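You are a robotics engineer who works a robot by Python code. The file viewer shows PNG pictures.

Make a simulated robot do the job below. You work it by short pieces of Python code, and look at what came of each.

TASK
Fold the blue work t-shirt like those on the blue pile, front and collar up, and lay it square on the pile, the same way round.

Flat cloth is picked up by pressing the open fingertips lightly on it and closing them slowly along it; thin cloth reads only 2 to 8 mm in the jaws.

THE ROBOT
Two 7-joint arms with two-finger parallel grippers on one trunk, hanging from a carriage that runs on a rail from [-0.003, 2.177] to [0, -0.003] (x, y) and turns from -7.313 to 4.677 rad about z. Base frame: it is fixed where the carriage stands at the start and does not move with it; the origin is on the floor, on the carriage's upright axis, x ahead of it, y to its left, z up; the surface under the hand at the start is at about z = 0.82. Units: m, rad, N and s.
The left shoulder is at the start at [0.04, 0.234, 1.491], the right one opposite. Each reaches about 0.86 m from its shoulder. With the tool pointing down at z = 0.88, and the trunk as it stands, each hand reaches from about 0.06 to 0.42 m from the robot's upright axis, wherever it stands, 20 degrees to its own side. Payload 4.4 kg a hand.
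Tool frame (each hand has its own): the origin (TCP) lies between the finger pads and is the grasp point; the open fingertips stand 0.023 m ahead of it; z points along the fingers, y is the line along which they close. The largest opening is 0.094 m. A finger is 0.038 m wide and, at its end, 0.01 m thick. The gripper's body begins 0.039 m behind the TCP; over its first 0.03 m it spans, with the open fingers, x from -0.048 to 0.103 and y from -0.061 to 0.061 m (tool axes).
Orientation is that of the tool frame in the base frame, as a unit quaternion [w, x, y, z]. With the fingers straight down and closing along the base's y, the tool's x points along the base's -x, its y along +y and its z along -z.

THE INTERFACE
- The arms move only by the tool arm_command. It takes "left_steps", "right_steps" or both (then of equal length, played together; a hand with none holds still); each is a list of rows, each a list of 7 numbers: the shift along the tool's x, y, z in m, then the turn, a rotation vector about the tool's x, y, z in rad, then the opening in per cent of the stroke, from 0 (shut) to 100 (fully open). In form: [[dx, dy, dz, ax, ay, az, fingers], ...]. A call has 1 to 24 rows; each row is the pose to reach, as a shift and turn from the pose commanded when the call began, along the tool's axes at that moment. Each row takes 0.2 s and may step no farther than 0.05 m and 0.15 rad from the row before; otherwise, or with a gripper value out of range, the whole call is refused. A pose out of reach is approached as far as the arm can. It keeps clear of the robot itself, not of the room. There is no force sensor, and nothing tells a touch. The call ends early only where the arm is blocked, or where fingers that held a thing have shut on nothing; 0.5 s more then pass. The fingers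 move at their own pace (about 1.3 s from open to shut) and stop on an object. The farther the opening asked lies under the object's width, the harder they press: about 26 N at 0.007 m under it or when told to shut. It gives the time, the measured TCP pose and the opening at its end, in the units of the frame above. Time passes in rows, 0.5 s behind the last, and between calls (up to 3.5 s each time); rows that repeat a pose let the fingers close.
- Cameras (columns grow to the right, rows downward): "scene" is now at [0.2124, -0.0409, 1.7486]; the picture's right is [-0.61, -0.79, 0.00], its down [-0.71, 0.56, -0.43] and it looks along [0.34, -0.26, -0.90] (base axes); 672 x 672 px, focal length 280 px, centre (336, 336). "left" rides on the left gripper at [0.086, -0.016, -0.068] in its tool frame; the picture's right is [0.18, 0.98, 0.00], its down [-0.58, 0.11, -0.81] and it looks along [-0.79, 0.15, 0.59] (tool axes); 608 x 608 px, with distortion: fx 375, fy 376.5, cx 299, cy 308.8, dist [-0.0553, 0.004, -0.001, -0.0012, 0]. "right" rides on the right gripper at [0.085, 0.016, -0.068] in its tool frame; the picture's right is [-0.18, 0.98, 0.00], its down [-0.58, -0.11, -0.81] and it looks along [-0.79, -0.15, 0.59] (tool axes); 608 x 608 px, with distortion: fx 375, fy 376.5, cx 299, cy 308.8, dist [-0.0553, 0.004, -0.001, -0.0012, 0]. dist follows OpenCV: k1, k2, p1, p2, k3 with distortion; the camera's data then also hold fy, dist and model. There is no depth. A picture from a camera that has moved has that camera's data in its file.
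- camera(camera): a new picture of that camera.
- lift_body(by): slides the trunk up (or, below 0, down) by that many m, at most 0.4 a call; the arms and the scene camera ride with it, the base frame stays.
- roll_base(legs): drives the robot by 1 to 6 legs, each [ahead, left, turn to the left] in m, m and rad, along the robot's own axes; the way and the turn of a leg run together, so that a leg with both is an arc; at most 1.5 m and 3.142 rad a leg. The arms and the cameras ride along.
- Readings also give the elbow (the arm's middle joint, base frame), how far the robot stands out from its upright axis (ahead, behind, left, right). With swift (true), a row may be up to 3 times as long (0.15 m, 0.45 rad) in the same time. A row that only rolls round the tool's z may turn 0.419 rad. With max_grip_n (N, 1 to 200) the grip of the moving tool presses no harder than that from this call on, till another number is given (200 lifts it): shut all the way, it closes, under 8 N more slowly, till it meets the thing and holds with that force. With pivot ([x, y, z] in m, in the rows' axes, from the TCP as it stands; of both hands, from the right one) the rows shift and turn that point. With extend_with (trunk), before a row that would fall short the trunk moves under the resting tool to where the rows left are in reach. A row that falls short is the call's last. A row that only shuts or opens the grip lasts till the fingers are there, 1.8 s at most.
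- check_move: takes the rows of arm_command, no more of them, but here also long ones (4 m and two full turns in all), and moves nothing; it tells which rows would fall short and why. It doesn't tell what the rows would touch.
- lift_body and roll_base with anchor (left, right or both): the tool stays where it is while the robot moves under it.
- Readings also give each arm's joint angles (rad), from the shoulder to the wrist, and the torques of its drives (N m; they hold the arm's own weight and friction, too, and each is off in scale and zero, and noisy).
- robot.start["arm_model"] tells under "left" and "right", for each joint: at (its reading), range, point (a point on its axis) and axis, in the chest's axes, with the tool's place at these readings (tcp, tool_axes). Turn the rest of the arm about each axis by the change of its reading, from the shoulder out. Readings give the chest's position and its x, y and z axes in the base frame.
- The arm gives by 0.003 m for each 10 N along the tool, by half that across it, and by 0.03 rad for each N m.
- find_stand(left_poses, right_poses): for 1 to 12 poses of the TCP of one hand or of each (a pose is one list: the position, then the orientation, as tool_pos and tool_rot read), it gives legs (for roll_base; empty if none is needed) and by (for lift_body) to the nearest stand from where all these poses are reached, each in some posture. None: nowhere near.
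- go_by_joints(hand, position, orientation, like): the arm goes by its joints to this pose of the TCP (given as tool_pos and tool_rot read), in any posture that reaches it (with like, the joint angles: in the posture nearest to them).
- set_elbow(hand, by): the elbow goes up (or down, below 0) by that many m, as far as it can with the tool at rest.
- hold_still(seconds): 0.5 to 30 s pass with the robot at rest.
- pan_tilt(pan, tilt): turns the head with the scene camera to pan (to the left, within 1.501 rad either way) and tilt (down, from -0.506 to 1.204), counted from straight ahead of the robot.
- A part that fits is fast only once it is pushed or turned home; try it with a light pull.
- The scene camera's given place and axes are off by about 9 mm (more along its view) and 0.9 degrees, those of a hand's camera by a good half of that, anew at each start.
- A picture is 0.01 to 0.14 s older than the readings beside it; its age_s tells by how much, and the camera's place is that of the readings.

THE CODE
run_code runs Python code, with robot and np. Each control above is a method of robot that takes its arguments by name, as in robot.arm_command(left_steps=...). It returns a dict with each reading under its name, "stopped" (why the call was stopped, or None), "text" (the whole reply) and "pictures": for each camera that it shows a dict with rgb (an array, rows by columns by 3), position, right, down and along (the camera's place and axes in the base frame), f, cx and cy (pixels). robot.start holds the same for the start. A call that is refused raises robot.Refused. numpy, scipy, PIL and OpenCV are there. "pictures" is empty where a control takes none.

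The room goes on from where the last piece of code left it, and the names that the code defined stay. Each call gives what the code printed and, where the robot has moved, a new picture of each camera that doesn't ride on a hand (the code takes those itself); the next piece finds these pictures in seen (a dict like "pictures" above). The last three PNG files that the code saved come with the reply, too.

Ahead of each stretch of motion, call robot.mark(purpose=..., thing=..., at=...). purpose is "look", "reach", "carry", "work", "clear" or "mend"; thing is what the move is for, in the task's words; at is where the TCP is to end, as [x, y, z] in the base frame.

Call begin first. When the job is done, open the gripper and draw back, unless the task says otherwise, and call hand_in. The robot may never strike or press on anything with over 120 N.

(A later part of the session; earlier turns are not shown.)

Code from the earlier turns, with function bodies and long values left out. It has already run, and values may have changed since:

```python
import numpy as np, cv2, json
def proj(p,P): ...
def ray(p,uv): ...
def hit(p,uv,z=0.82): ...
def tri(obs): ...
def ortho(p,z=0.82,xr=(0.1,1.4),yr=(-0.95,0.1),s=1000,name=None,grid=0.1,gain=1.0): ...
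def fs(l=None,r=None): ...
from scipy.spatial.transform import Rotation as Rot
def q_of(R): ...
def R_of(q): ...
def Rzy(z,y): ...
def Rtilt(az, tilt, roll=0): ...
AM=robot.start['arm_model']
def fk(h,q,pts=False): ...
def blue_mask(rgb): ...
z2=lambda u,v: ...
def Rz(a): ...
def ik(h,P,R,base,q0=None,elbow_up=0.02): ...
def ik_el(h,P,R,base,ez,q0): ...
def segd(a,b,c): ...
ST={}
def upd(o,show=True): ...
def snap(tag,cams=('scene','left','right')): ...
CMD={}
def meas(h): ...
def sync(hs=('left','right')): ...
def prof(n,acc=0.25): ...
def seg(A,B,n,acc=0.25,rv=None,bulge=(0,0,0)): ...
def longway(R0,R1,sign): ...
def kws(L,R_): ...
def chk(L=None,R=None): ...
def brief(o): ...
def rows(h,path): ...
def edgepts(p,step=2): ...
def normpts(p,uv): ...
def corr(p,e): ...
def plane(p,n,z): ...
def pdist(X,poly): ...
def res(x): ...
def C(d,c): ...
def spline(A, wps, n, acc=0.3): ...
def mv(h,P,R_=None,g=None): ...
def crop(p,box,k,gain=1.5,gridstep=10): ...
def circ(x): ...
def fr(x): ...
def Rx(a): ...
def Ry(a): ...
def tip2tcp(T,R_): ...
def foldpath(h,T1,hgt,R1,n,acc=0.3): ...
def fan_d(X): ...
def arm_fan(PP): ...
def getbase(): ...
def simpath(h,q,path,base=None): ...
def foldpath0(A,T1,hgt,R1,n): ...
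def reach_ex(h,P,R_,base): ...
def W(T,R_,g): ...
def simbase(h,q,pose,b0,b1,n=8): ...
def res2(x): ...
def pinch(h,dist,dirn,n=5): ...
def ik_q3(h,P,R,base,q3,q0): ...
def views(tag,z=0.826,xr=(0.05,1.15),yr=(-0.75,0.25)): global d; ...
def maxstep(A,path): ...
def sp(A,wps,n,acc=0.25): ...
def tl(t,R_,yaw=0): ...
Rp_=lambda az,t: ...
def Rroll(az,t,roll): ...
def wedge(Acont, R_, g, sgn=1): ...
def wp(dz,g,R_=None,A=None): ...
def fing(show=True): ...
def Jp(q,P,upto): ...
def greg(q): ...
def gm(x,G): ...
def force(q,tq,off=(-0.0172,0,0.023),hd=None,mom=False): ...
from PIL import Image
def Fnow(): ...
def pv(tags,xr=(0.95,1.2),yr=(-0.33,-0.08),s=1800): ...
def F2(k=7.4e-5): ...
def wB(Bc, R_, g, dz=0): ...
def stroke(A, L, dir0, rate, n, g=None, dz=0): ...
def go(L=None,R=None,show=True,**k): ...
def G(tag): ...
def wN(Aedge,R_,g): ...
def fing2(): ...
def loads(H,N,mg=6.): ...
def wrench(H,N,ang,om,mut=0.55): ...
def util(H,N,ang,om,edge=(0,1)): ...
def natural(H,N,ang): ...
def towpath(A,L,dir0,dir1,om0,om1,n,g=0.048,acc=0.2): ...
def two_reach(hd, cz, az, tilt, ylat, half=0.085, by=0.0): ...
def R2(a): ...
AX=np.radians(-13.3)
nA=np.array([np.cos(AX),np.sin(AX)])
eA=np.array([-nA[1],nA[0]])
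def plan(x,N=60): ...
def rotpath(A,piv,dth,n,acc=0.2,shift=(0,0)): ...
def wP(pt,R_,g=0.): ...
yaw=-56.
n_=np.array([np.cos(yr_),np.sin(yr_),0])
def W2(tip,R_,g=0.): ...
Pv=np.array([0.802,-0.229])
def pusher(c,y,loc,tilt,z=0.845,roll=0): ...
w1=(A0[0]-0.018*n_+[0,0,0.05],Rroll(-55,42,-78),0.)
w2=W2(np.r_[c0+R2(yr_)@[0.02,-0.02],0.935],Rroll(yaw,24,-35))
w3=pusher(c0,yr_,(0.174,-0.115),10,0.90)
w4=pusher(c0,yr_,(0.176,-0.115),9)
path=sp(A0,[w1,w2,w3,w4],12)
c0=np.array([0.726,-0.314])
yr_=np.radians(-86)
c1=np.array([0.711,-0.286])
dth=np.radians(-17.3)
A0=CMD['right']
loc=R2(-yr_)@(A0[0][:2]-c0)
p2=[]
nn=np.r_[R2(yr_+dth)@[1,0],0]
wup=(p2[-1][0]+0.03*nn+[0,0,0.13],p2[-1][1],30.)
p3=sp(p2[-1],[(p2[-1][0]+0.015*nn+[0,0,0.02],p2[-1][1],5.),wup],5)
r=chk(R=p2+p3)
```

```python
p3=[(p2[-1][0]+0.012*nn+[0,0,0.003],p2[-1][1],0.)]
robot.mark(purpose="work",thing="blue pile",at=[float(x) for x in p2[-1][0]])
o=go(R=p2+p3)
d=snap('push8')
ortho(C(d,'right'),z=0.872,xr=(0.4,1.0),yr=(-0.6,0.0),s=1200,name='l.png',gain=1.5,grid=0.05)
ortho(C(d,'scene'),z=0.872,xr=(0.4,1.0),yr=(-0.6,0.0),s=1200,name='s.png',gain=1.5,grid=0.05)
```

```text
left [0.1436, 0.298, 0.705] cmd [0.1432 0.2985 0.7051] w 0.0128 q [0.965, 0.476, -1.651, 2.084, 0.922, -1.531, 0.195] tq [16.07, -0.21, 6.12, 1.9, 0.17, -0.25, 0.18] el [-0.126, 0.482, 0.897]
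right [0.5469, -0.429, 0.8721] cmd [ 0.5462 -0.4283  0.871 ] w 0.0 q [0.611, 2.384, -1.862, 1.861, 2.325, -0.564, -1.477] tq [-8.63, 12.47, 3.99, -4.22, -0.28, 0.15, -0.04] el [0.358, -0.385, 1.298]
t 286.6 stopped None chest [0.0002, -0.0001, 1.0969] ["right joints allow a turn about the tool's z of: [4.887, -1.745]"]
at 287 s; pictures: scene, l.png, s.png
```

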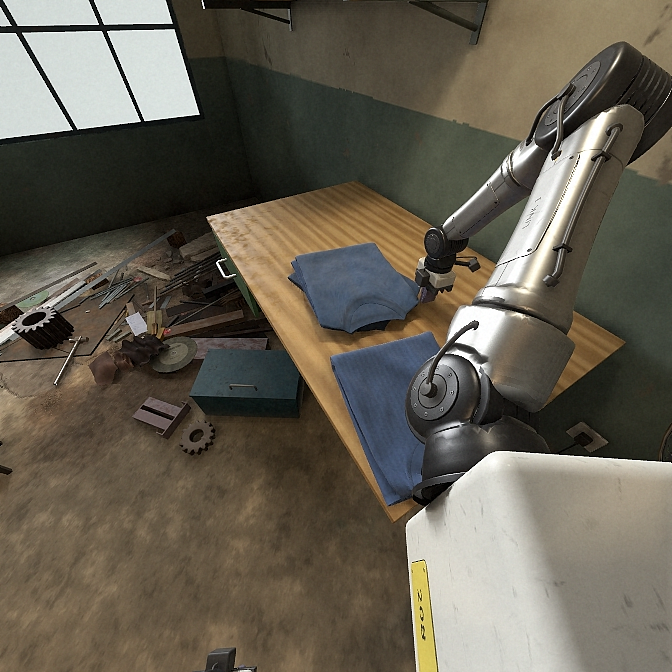

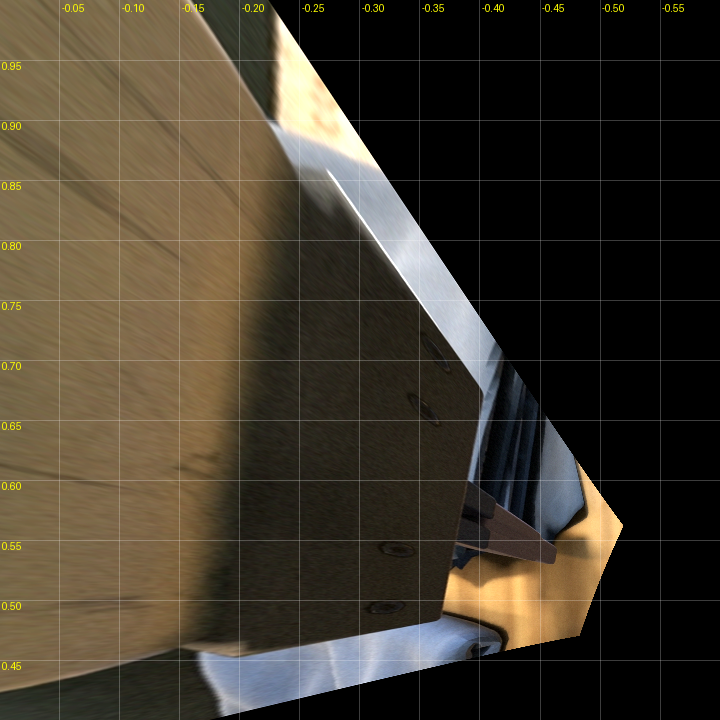

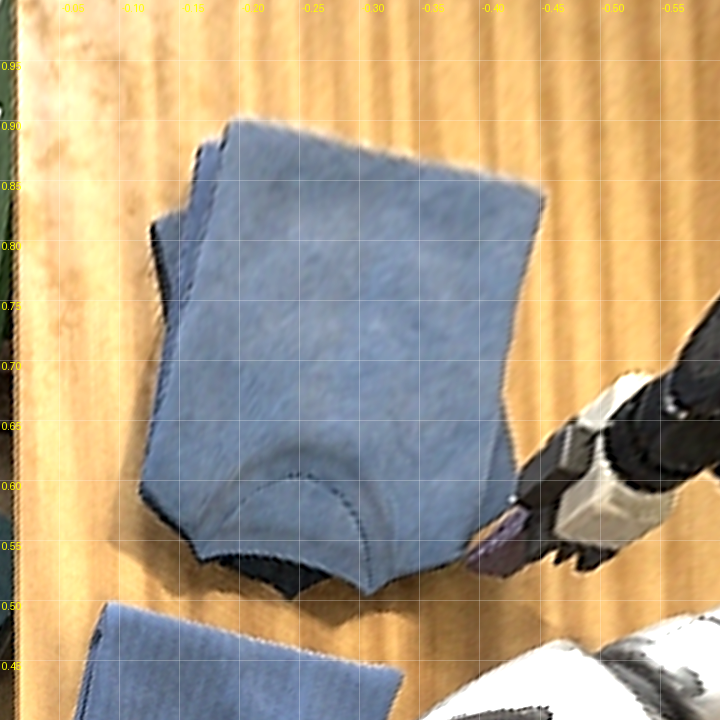

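```python
n3=np.r_[nA,0];e3=np.r_[eA,0];AXd=np.degrees(AX)
RLp=lambda t:Rroll(AXd,t,-90);RRp=lambda t:Rroll(AXd,t,90)
def PA(s,l,z): return s*n3+l*e3+[0,0,z]
HD=np.radians(-19)
for cz in(1.13,1.2,1.3):
  for h,sg,Rf,q0 in(('left',1,RLp,[1.2,0.6,-1.3,1.5,0.8,-1.4,0.5]),('right',-1,RRp,[1.2,0.6,-1.3,1.5,0.8,-1.4,0.5])):
    for ez in(cz-0.1,cz,cz+0.06):
        q,e1,e2,PP=ik_el(h,PA(0.495,-0.114+sg*0.088,0.85),Rf(0),(0,HD,cz),ez,q0)
        print(cz,h,np.round(q,2),round(e1,4),round(e2,3),'el',np.round(PP[3],3),'fan',round(arm_fan(PP),3))
```

```text
1.13 left [ 1.29  0.35 -1.53  1.68  1.3  -1.54 -0.14] 0.0 0.0 el [0.476 0.187 1.03 ] fan 0.524
1.13 left [ 1.6   0.29 -1.95  1.68  1.56 -1.2  -0.09] 0.0 0.0 el [0.487 0.166 1.13 ] fan 0.524
1.13 left [ 1.78  0.2  -2.2   1.68  1.75 -0.98 -0.11] 0.0 0.0 el [0.478 0.135 1.19 ] fan 0.524
1.13 right [ 1.24  0.63 -1.46  1.77  1.3  -1.54 -0.55] 0.0 0.0 el [ 0.185 -0.52   1.03 ] fan 0.066
1.13 right [ 1.61  0.59 -1.96  1.77  1.53 -1.2  -0.5 ] 0.0 0.0 el [ 0.21  -0.516  1.13 ] fan 0.094
1.13 right [ 1.8   0.49 -2.25  1.77  1.69 -0.98 -0.5 ] 0.0 0.0 el [ 0.229 -0.492  1.19 ] fan 0.12
1.2 left [ 1.31  0.31 -1.75  1.59  1.31 -1.32 -0.14] 0.0 0.0 el [0.475 0.176 1.1  ] fan 0.524
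1.2 left [ 1.62  0.18 -2.2   1.59  1.62 -0.95 -0.09] 0.0 0.0 el [0.481 0.129 1.2  ] fan 0.524
1.2 left [ 1.8   0.01 -2.49  1.59  1.91 -0.68 -0.17] 0.0 0.0 el [0.46  0.074 1.26 ] fan 0.524
1.2 right [ 1.27  0.6  -1.68  1.68  1.29 -1.32 -0.55] 0.0 0.0 el [ 0.194 -0.513  1.1  ] fan 0.09
1.2 right [ 1.62  0.48 -2.21  1.68  1.55 -0.96 -0.49] 0.0 0.0 el [ 0.237 -0.49   1.2  ] fan 0.137
1.2 right [ 1.8   0.32 -2.52  1.68  1.78 -0.7  -0.52] 0.0 0.0 el [ 0.267 -0.446  1.257] fan 0.166
1.3 left [ 1.34  0.18 -2.11  1.39  1.42 -0.97 -0.15] 0.0 0.0 el [0.467 0.129 1.2  ] fan 0.524
1.3 left [ 1.55 -0.02 -2.52  1.39  1.79 -0.64 -0.16] 0.0 0.0 el [0.459 0.063 1.268] fan 0.524
1.3 left [ 1.55 -0.02 -2.52  1.39  1.79 -0.64 -0.16] 0.0001 0.0 el [0.459 0.063 1.268] fan 0.524
1.3 right [ 1.32  0.47 -2.05  1.48  1.36 -0.98 -0.54] 0.0 0.0 el [ 0.228 -0.48   1.2  ] fan 0.16
1.3 right [ 1.57  0.27 -2.52  1.48  1.69 -0.63 -0.52] 0.0 0.0 el [ 0.28  -0.432  1.273] fan 0.202
1.3 right [ 1.57  0.27 -2.52  1.48  1.69 -0.63 -0.52] 0.0 0.0 el [ 0.28  -0.432  1.273] fan 0.202
at 287 s; pictures: none, as the robot has not moved
```

```python
def quat(R_):
    x,y,z,w=Rot.from_matrix(R_).as_quat();return [float(w),float(x),float(y),float(z)]
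by,hd,cz=getbase();dturn=HD-hd;CZ=1.30
Phov=PA(0.495,-0.114-0.088,1.0)
qT,e1,e2,PP=ik_el('right',Phov,RRp(0),(0,HD,CZ),1.24,[1.32,0.47,-2.05,1.48,1.36,-0.98,-0.54]);print(np.round(qT,2),e1,np.round(PP[3],3),arm_fan(PP))
q0=np.array(ST['right_joint angles'])
for s_ in np.linspace(0,1,7):
    T,Rt,PP,_=fk('right',q0+(qT-q0)*s_,True);print(np.round(Rz(hd)@T+[0,0,CZ],3),np.round(Rz(hd)@PP[3]+[0,0,CZ],3))
robot.mark(purpose="reach",thing="blue work t-shirt",at=[float(x) for x in Phov])
o=robot.lift_body(by=CZ-cz);upd(o,False);sync();brief(o)
try:
    o=robot.go_by_joints(hand='right',position=[float(x) for x in Rz(-dturn)@Phov],orientation=quat(Rz(-dturn)@RRp(0)),like=[float(x) for x in qT]);upd(o,False);sync();brief(o)
except robot.Refused as e: print('refused',e)
```

```text
[ 1.4   0.62 -1.73  1.75  1.38 -1.35 -0.52] 2.913278342522308e-08 [ 0.197 -0.521  1.24 ] 0.15324367060171173
[ 0.547 -0.429  1.075] [ 0.358 -0.385  1.501]
[ 0.559 -0.317  0.978] [ 0.429 -0.389  1.412]
[ 0.56  -0.188  0.917] [ 0.494 -0.351  1.329]
[ 0.55  -0.05   0.891] [ 0.545 -0.278  1.264]
[0.525 0.089 0.899] [ 0.576 -0.177  1.227]
[0.482 0.22  0.937] [ 0.58  -0.064  1.219]
[0.417 0.334 1.   ] [0.555 0.048 1.24 ]
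left [0.1432, 0.2978, 0.9074] cmd [0.1432 0.2978 0.9074] w 0.0128 q [0.962, 0.478, -1.651, 2.082, 0.918, -1.529, 0.192] tq [14.72, -0.72, 5.83, 2.03, 0.0, -0.2, 0.22] el [-0.126, 0.481, 1.101]
right [0.5467, -0.429, 1.0746] cmd [ 0.5467 -0.429   1.0746] w 0.0 q [0.611, 2.381, -1.864, 1.861, 2.325, -0.56, -1.477] tq [-7.99, 12.22, 3.52, -5.68, -0.22, -0.08, -0.04] el [0.359, -0.385, 1.501]
t 289.6 stopped None chest [0.0, -0.0004, 1.3011] []
left [0.1432, 0.2979, 0.908] cmd [0.1432 0.2979 0.908 ] w 0.0128 q [0.962, 0.478, -1.651, 2.082, 0.918, -1.531, 0.192] tq [15.78, -0.27, 6.1, 2.31, 0.26, -0.35, 0.25] el [-0.126, 0.481, 1.101]
right [0.4174, 0.3345, 0.9998] cmd [0.4174 0.3345 0.9998] w 0.0 q [1.368, 0.625, -1.688, 1.744, 1.361, -1.372, -0.524] tq [26.91, 0.73, 8.67, 2.61, -0.17, -0.05, 0.04] el [0.554, 0.046, 1.233]
t 293.9 stopped None chest [0.0, -0.0003, 1.3013] []
at 294 s; pictures: scene
```

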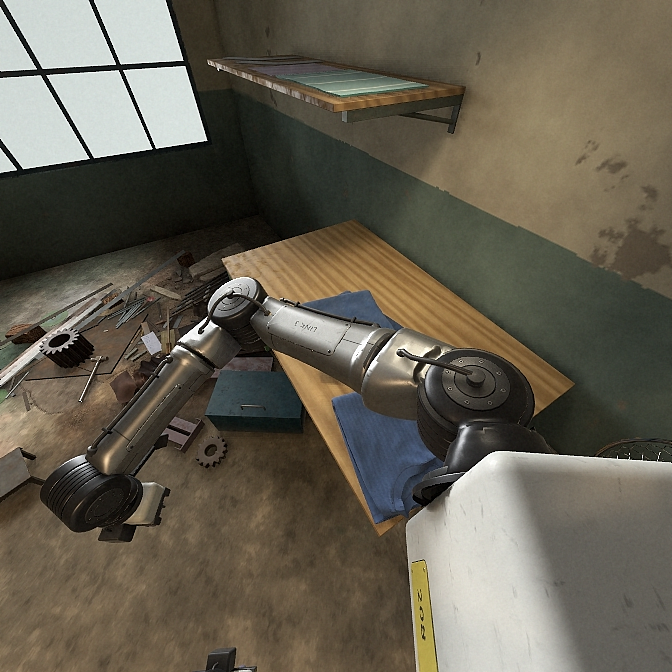

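```python
o=robot.roll_base(legs=[[0,0,float(HD-getbase()[1])]]);upd(o,False);sync();brief(o);print(getbase(),o['text'][:200])
o=robot.pan_tilt(pan=0.0,tilt=1.05);upd(o,False);sync()
views('face5',z=0.85,xr=(0.05,1.0),yr=(-0.6,0.1))
print(np.round(meas('left')[1],2))
```

```text
left [0.3249, -0.063, 0.908] cmd [ 0.3249 -0.063   0.908 ] w 0.0128 q [0.962, 0.478, -1.651, 2.082, 0.918, -1.531, 0.192] tq [16.37, -0.68, 5.89, 2.49, 0.13, -0.29, 0.29] el [0.433, 0.245, 1.101]
right [0.4302, -0.3189, 1.0] cmd [ 0.4302 -0.3189  1.    ] w 0.0 q [1.368, 0.627, -1.688, 1.744, 1.363, -1.37, -0.524] tq [26.47, 0.13, 8.65, 1.69, -0.05, -0.01, -0.07] el [0.186, -0.524, 1.233]
t 297.4 stopped None chest [0.0, -0.0006, 1.3013] []
(-0.0006, np.float64(-0.34904439802547943), 1.3013) time_s: 297.4
left_tool_pos: [0.3249, -0.063, 0.908]
left_tool_rot: [0.002, 0.782, 0.623, 0.0]
left_grip_width: 0.0128
left_joint angles: [0.962, 0.478, -1.651, 2.082, 0.918, -1.531, 0.192]
left_joint
[[ 0.22  0.97  0.  ]
 [ 0.97 -0.22 -0.01]
 [-0.01  0.   -1.  ]]
at 299 s; pictures: scene, s.png, l.png
```

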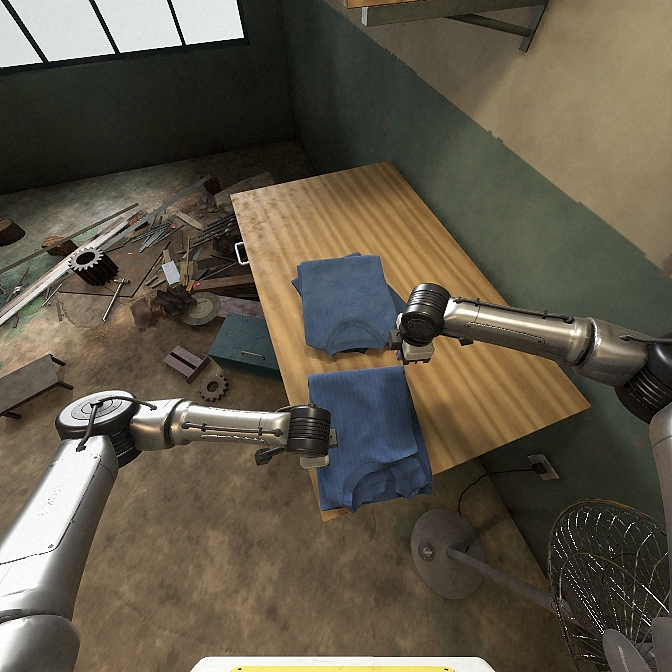

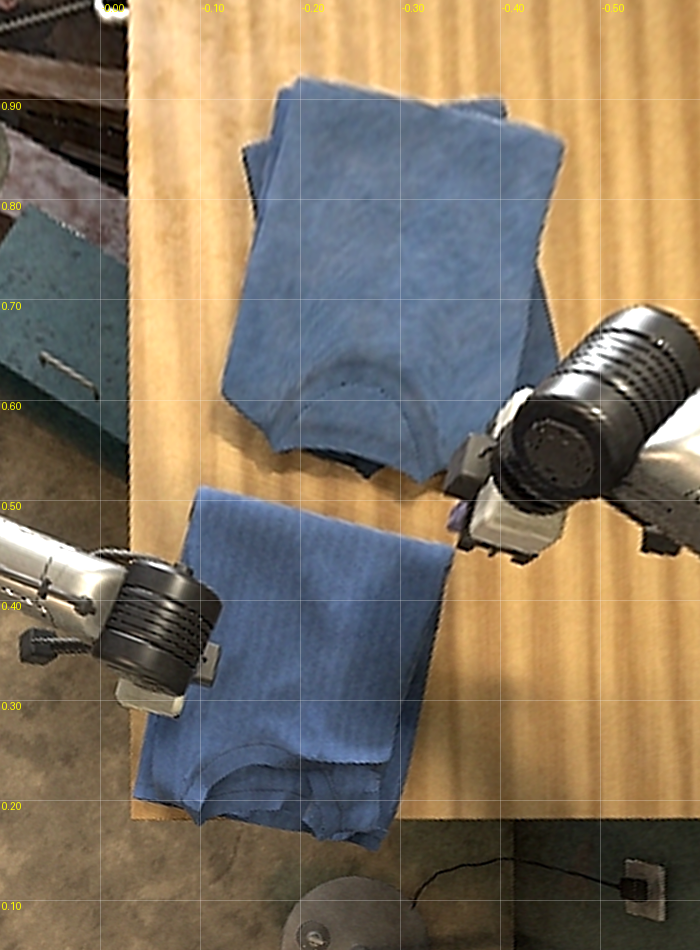

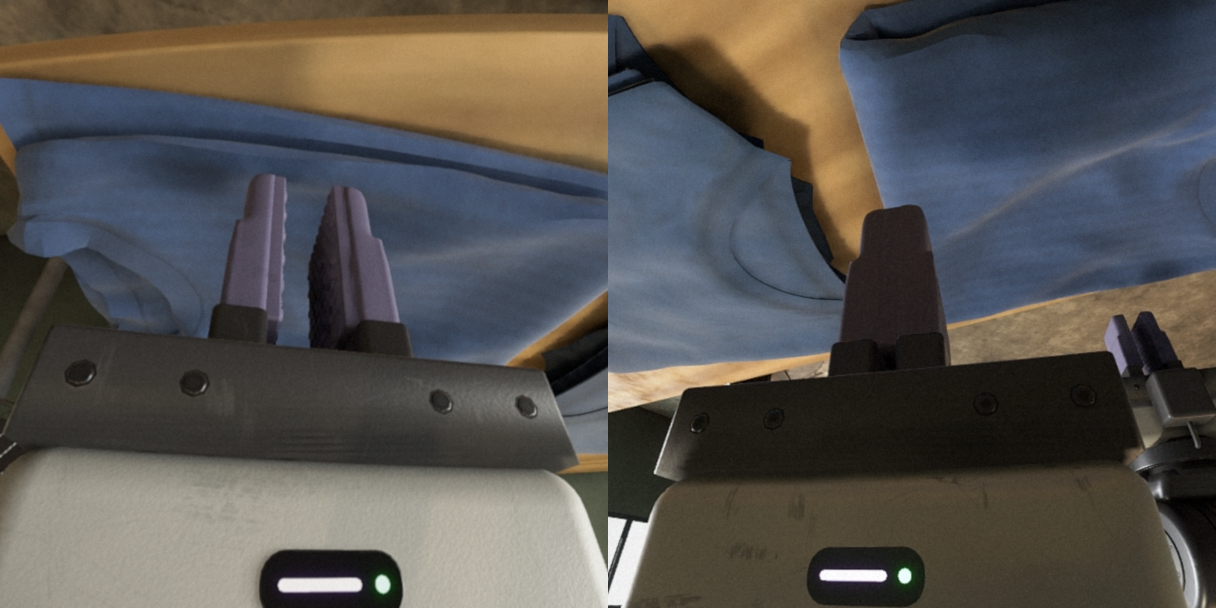

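```python
sync();LAT=-0.114;HW=0.088
def both(s,z,t,g,lat=None,hw=None):
    lat=LAT if lat is None else lat;hw=HW if hw is None else hw
    return (PA(s,lat+hw,z),RLp(t),g),(PA(s,lat-hw,z),RRp(t),g)
L1,R1=both(0.4925,0.885,0,50.)
pl=sp(CMD['left'],[(PA(0.44,LAT+HW+0.003,0.915),RLp(0),40.),L1],7);pr=seg(CMD['right'],R1,len(pl))
r=chk(pl,pr)
robot.mark(purpose="reach",thing="blue work t-shirt",at=[float(x) for x in R1[0]])
o=go(pl,pr)
def fan_now():
    by,hd,cz=getbase();T,Rt,PP,_=fk('right',np.array(ST['right_joint angles']),True);return round(arm_fan(PP@Rz(hd).T+[0,by,cz]),3)
print('fan',fan_now())
d=snap('hover6');Image.fromarray(np.hstack([d['left']['rgb'],d['right']['rgb']])).save('l.png')
ims=[np.array(ortho(C(d,c),z=0.832,xr=(0.38,0.62),yr=yr,s=2500,gain=1.5,grid=0.02).convert('RGB')) for c,yr in(('left',(-0.26,-0.02)),('right',(-0.42,-0.18)))]
Image.fromarray(np.hstack(ims)).save('r.png')
print(np.round(PA(0.528,LAT+HW,0),4),np.round(PA(0.528,LAT-HW,0),4))
```

```text
CHECK every row is in reach
left [0.4739, -0.1379, 0.8852] cmd [ 0.4733 -0.1386  0.885 ] w 0.0461 q [1.045, 0.316, -1.552, 1.494, 1.08, -1.393, -0.237] tq [20.41, -1.0, 6.78, 1.09, 0.07, -0.23, 0.33] el [0.445, 0.18, 1.119]
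right [0.4327, -0.31, 0.8849] cmd [ 0.4328 -0.3099  0.885 ] w 0.047 q [1.201, 0.536, -1.759, 1.552, 1.239, -1.201, -0.574] tq [26.31, 0.98, 8.06, 3.03, -0.23, 0.08, -0.08] el [0.196, -0.496, 1.174]
t 301.3 stopped None chest [0.0001, -0.0003, 1.3019] ["left joints allow a turn about the tool's z of: [2.793, -4.014]", "right joints allow a turn about the tool's z of: [4.538, -2.443]"]
fan 0.133
[ 0.5079 -0.1468  0.    ] [ 0.4674 -0.318   0.    ]
at 301 s; pictures: scene, l.png, r.png
```

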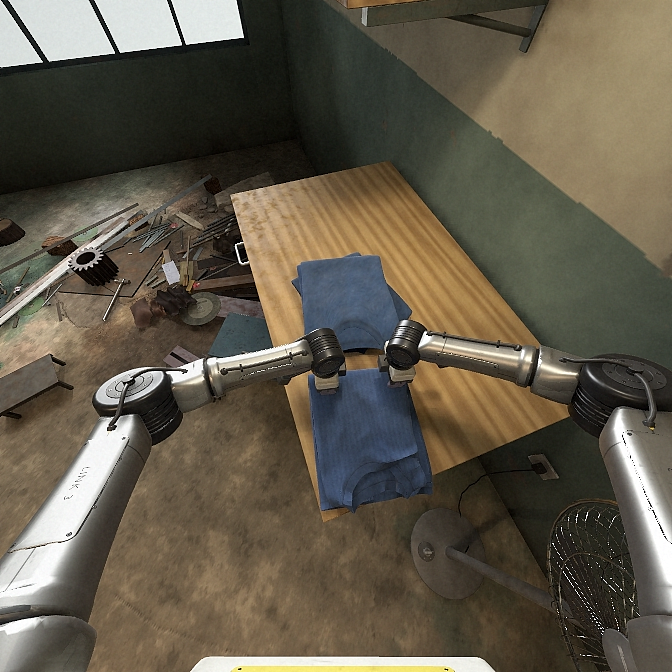

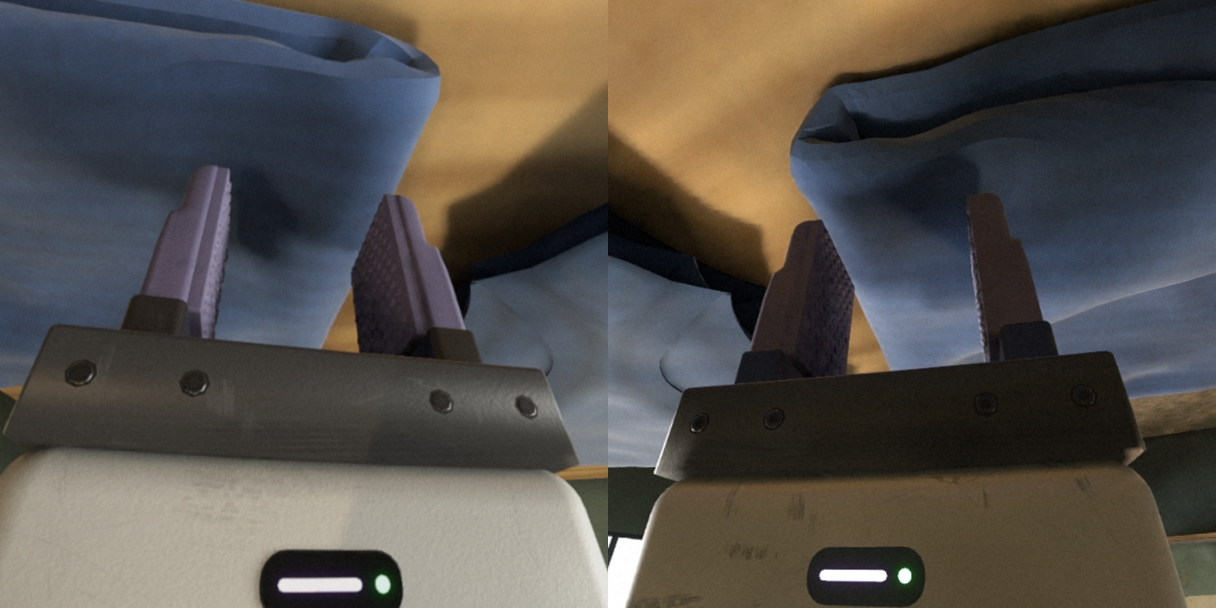

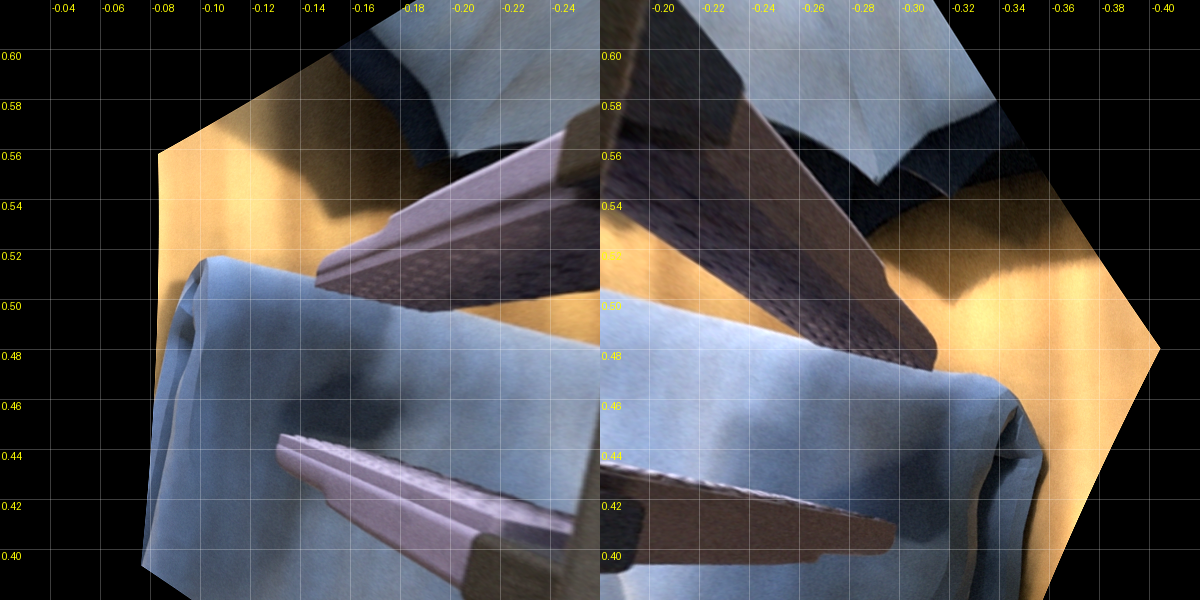

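```python
L2,R2_=both(0.490,0.8495,0,50.)
robot.mark(purpose="reach",thing="blue work t-shirt",at=[float(x) for x in R2_[0]])
o=go(seg(CMD['left'],L2,5),seg(CMD['right'],R2_,5));print('fan',fan_now())
d=snap('touch7');Image.fromarray(np.hstack([d['left']['rgb'],d['right']['rgb']])).save('l.png')
```

```text
left [0.4724, -0.1392, 0.8523] cmd [ 0.4709 -0.138   0.8495] w 0.0461 q [0.998, 0.293, -1.567, 1.424, 1.04, -1.337, -0.262] tq [17.23, -0.67, 4.5, -0.3, 0.52, -0.46, 0.37] el [0.435, 0.174, 1.103]
right [0.4318, -0.3086, 0.8531] cmd [ 0.4304 -0.3093  0.8495] w 0.047 q [1.147, 0.51, -1.765, 1.485, 1.211, -1.154, -0.597] tq [20.91, 0.81, 5.26, 0.36, -0.72, 0.0, -0.06] el [0.195, -0.486, 1.156]
t 302.7 stopped None chest [0.0006, -0.0006, 1.3023] ["left joints allow a turn about the tool's z of: [2.793, -4.014]", "right joints allow a turn about the tool's z of: [4.538, -2.443]"]
fan 0.129
at 303 s; pictures: scene, l.png
```

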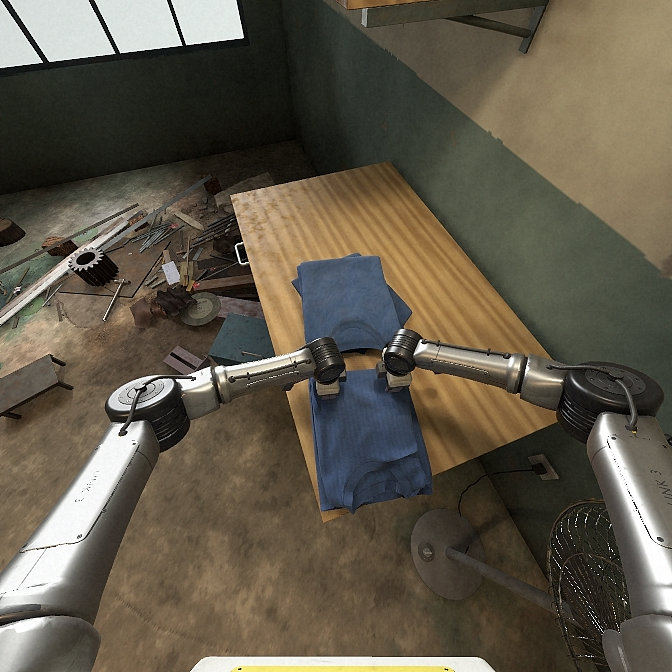

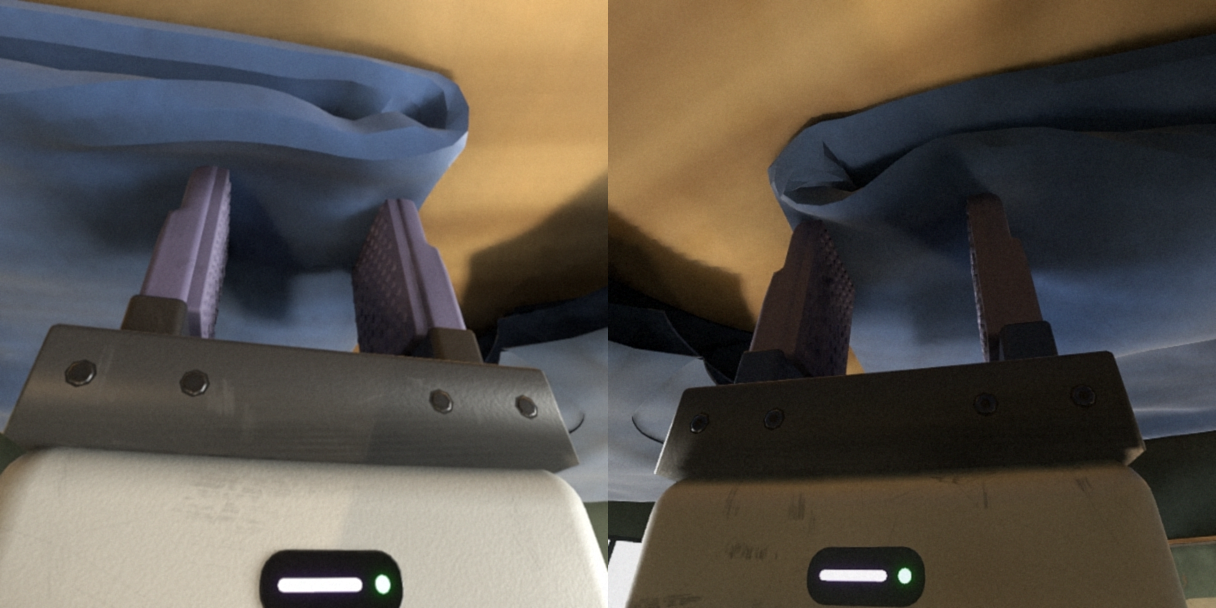

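```python
robot.mark(purpose="work",thing="blue work t-shirt",at=[float(x) for x in PA(0.508,LAT-HW,0.85)])
o=go(pinch('left',0.018,n3,6),pinch('right',0.018,n3,6));print('fan',fan_now())
d=snap('pinch7');Image.fromarray(np.hstack([d['left']['rgb'],d['right']['rgb']])).save('l.png')
```

```text
left [0.4882, -0.143, 0.8521] cmd [ 0.4884 -0.1422  0.8495] w 0.008 q [1.026, 0.274, -1.581, 1.36, 1.079, -1.319, -0.307] tq [18.77, -0.12, 5.44, -0.52, -0.3, -0.34, 0.26] el [0.438, 0.166, 1.11]
right [0.4481, -0.3129, 0.8521] cmd [ 0.4479 -0.3134  0.8495] w 0.0086 q [1.148, 0.478, -1.751, 1.41, 1.241, -1.159, -0.651] tq [23.59, 1.9, 5.58, 0.95, -0.71, 0.22, -0.08] el [0.204, -0.478, 1.154]
t 304.7 stopped None chest [0.0003, -0.0005, 1.3013] ["left joints allow a turn about the tool's z of: [2.793, -4.014]", "right joints allow a turn about the tool's z of: [4.538, -2.269]"]
fan 0.135
at 305 s; pictures: scene, l.png
```

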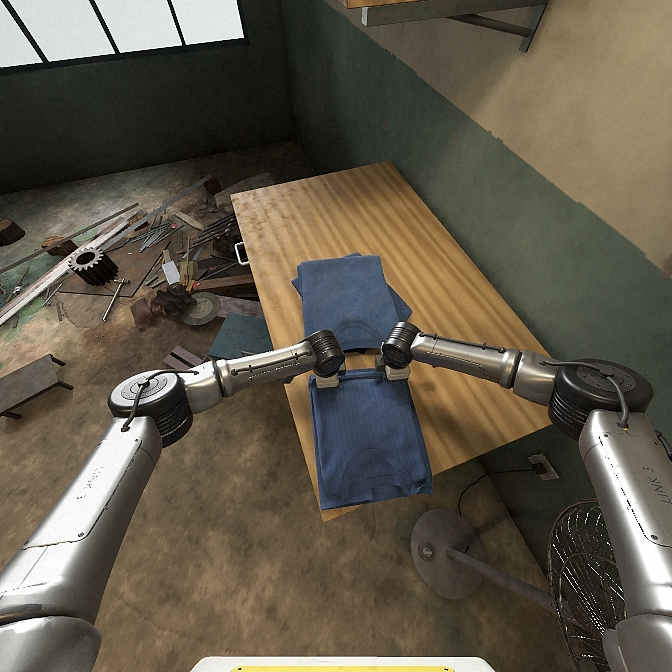

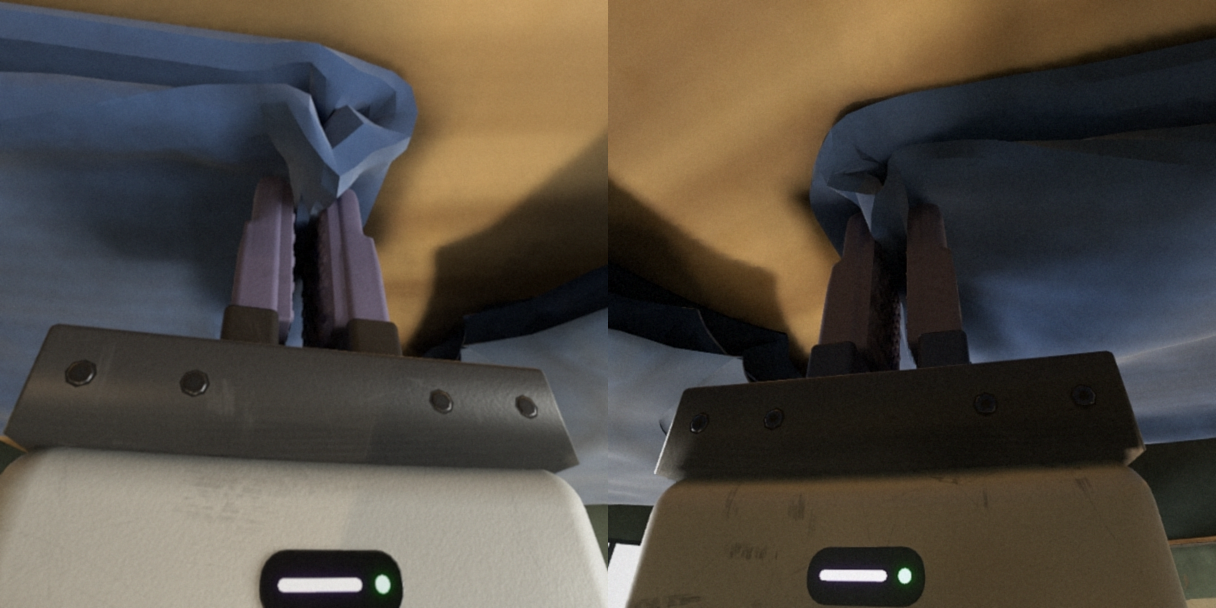

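```python
ims=[np.array(ortho(C(G(t),'scene'),z=0.832,xr=(0.1,0.62),yr=(-0.42,0.02),s=1500,gain=1.6,grid=0.05).convert('RGB')) for t in('hover6','pinch7')]
Image.fromarray(np.hstack(ims)).save('s2.png')
```

```text
at 305 s; pictures: s2.png
```

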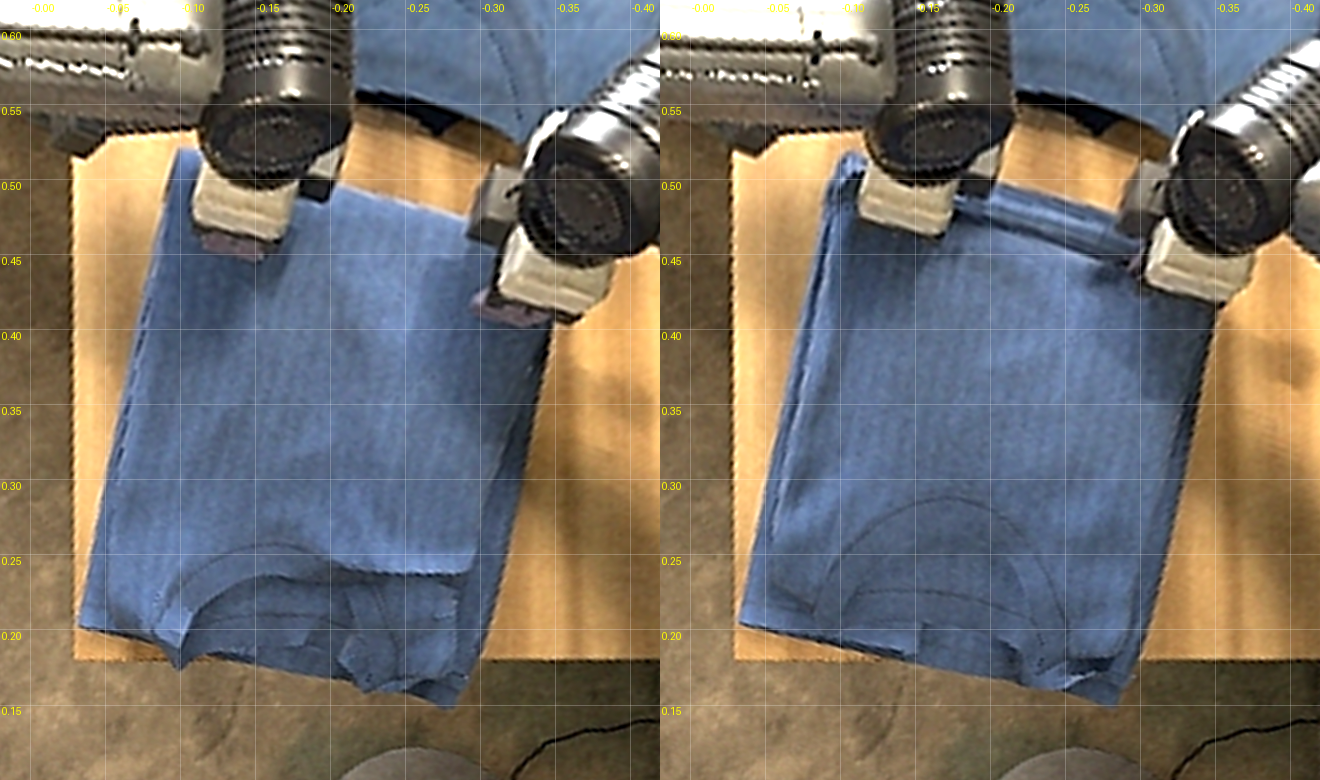

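```python
def bothI(si,zi,t,g,gc=None,lat=None,hw=None):
    # inner finger's pad edge at (si, zi); g is the real opening, gc the ordered one in per cent
    tr=np.radians(t);s=si+g/2*np.cos(tr)-0.023*np.sin(tr);z=zi+g/2*np.sin(tr)+0.023*np.cos(tr)
    return both(s,z,t,g/0.094*100 if gc is None else gc,lat,hw)
def goB(ps,**k): return go([p[0] for p in ps],[p[1] for p in ps],**k)
def chkB(ps): return chk([p[0] for p in ps],[p[1] for p in ps])
ps=[both(0.508-0.018*a-0.014*a,0.8505,0,9+41*a) for a in np.linspace(0,1,7)[1:]]+[both(0.476,0.8505,0,50.)]
ps+=[both(0.477,0.865,0,54.),both(0.480,0.882,-3,60.),both(0.484,0.885,-6,62.)]
robot.mark(purpose="mend",thing="blue work t-shirt",at=[float(x) for x in ps[-1][1][0]])
o=goB(ps);print('fan',fan_now())
d=snap('open7');Image.fromarray(np.hstack([d['left']['rgb'],d['right']['rgb']])).save('l.png')
def hv(d,z=0.832,xr=(0.38,0.62),name='r.png',yl=(-0.26,-0.02),yr=(-0.42,-0.18),s=2500):
    Image.fromarray(np.hstack([np.array(ortho(C(d,c),z=z,xr=xr,yr=y_,s=s,gain=1.5,grid=0.02).convert('RGB')) for c,y_ in(('left',yl),('right',yr))])).save(name)
hv(d)
ortho(C(d,'scene'),z=0.832,xr=(0.1,0.62),yr=(-0.42,0.02),s=1500,gain=1.6,grid=0.05,name='s2.png')
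```

```text
left [0.4652, -0.1368, 0.8857] cmd [ 0.465  -0.1366  0.885 ] w 0.0592 q [1.044, 0.305, -1.536, 1.463, 1.185, -1.428, -0.279] tq [21.0, -1.45, 7.05, 1.48, 0.26, -0.31, 0.33] el [0.444, 0.176, 1.117]
right [0.4245, -0.3075, 0.8855] cmd [ 0.4245 -0.3079  0.885 ] w 0.0589 q [1.199, 0.522, -1.747, 1.52, 1.339, -1.267, -0.63] tq [25.71, 0.78, 7.65, 3.09, -0.08, -0.05, -0.05] el [0.199, -0.492, 1.172]
t 307.5 stopped None chest [0.0001, -0.0003, 1.3006] ["left joints allow a turn about the tool's z of: [2.793, -4.014]", "right joints allow a turn about the tool's z of: [3.665, -2.269]"]
fan 0.135
at 307 s; pictures: scene, l.png, r.png, s2.png
```

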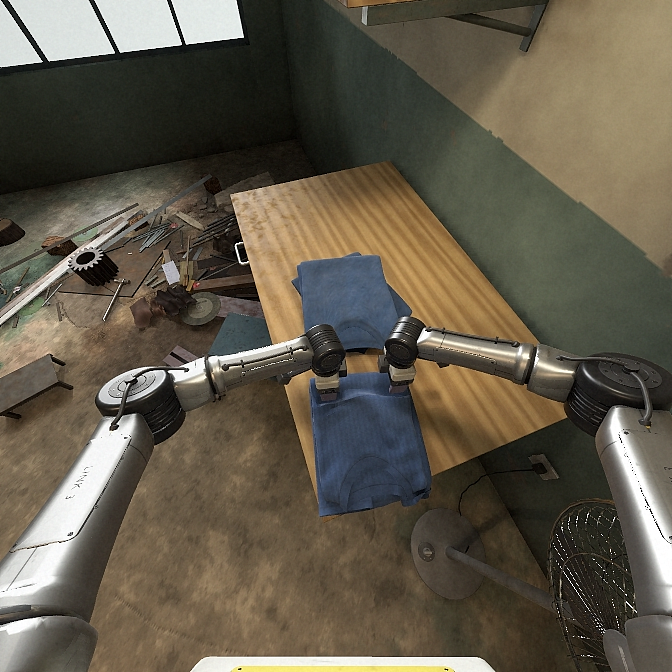

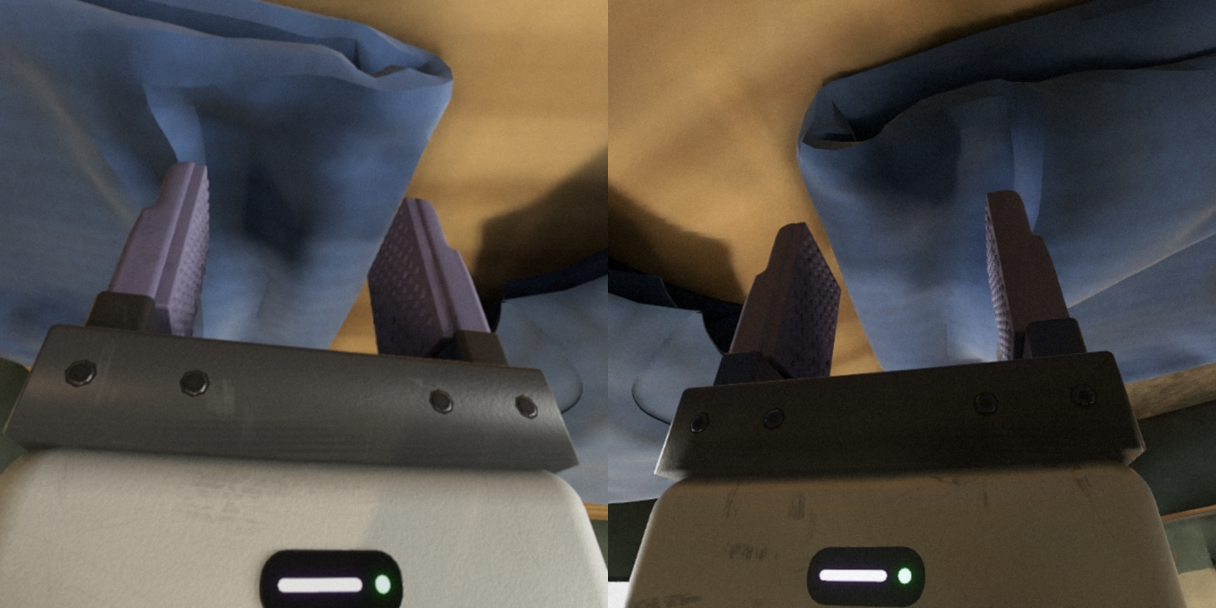

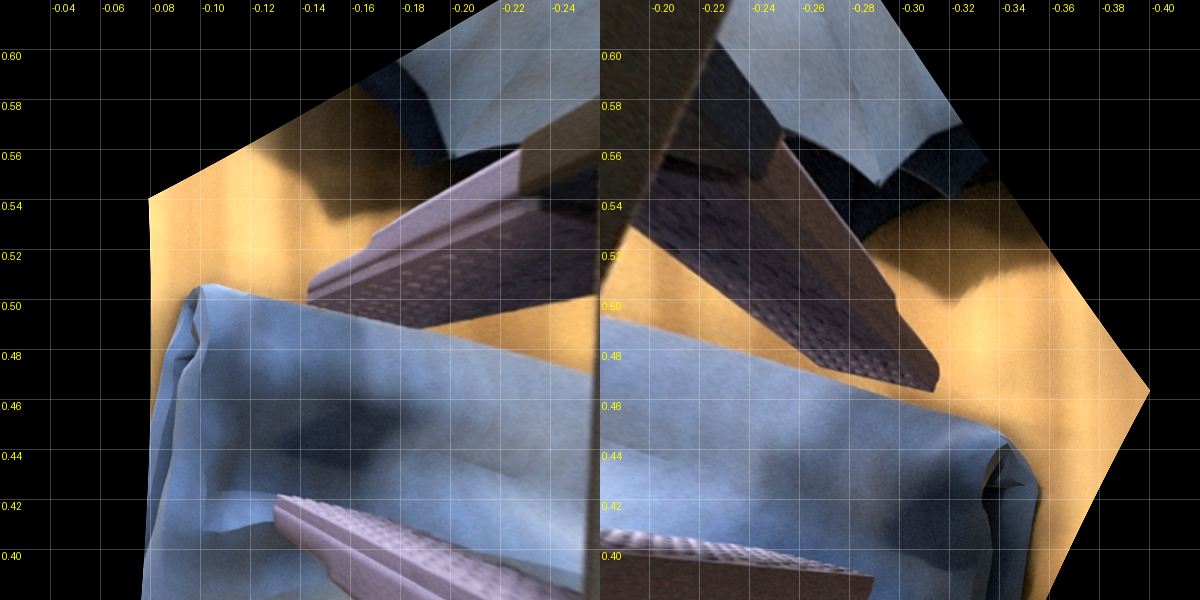

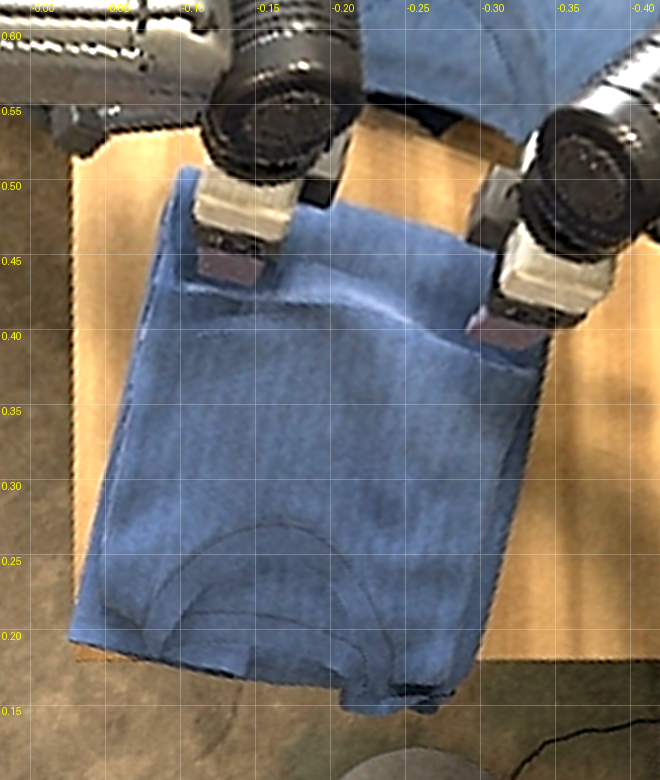

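```python
La,Ra=bothI(0.467,0.8265,-6,0.059);_,Ra=bothI(0.463,0.8265,-6,0.059)
robot.mark(purpose="reach",thing="blue work t-shirt",at=[float(x) for x in Ra[0]])
Lh=(La[0]+[0,0,0.022],La[1],La[2]);Rh=(Ra[0]+[0,0,0.022],Ra[1],Ra[2])
o=go(sp(CMD['left'],[Lh,La],5),sp(CMD['right'],[Rh,Ra],5))
d=snap('touch8');im0=np.hstack([d['left']['rgb'],d['right']['rgb']])
gs=list(np.linspace(0.059,0.018,8)[1:])
ps=[(bothI(0.467,0.8268,-6,g_)[0],bothI(0.463,0.8268,-6,g_)[1]) for g_ in gs]+[(bothI(0.467,0.8272,-6,0.013,0.)[0],bothI(0.463,0.8272,-6,0.013,0.)[1])]*2
robot.mark(purpose="work",thing="blue work t-shirt",at=[float(x) for x in ps[-1][1][0]])
o=goB(ps);print('fan',fan_now())
d=snap('pinch8');Image.fromarray(np.vstack([im0,np.hstack([d['left']['rgb'],d['right']['rgb']])])).save('l.png')
ortho(C(d,'scene'),z=0.832,xr=(0.1,0.62),yr=(-0.42,0.02),s=1500,gain=1.6,grid=0.05,name='s2.png')
```

```text
left [0.4802, -0.1404, 0.8477] cmd [ 0.4794 -0.14    0.8463] w 0.0595 q [1.004, 0.26, -1.543, 1.311, 1.168, -1.363, -0.372] tq [19.41, -1.74, 6.19, -0.29, -0.1, -0.13, 0.25] el [0.434, 0.162, 1.103]
right [0.4356, -0.3107, 0.8484] cmd [ 0.435  -0.3104  0.8463] w 0.0592 q [1.141, 0.468, -1.747, 1.384, 1.328, -1.22, -0.702] tq [24.33, 0.69, 6.66, 1.12, -0.32, 0.24, -0.01] el [0.205, -0.474, 1.151]
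t 308.8 stopped None chest [0.0003, -0.0005, 1.3009] ["left joints allow a turn about the tool's z of: [2.618, -4.014]", "right joints allow a turn about the tool's z of: [3.84, -2.269]"]
left [0.4593, -0.1358, 0.8513] cmd [ 0.4571 -0.1348  0.8494] w 0.009 q [1.004, 0.288, -1.573, 1.41, 1.15, -1.363, -0.291] tq [17.98, -0.72, 4.62, 0.69, 0.4, -0.57, 0.26] el [0.435, 0.172, 1.103]
right [0.4152, -0.3055, 0.853] cmd [ 0.4127 -0.3051  0.8494] w 0.0102 q [1.138, 0.515, -1.754, 1.492, 1.29, -1.218, -0.635] tq [21.43, 1.52, 5.53, 2.3, -0.07, -0.28, -0.05] el [0.193, -0.487, 1.153]
t 311.2 stopped None chest [0.001, -0.0007, 1.3012] ["left joints allow a turn about the tool's z of: [2.793, -4.014]", "right joints allow a turn about the tool's z of: [4.538, -2.269]"]
fan 0.127
at 311 s; pictures: scene, l.png, s2.png
```

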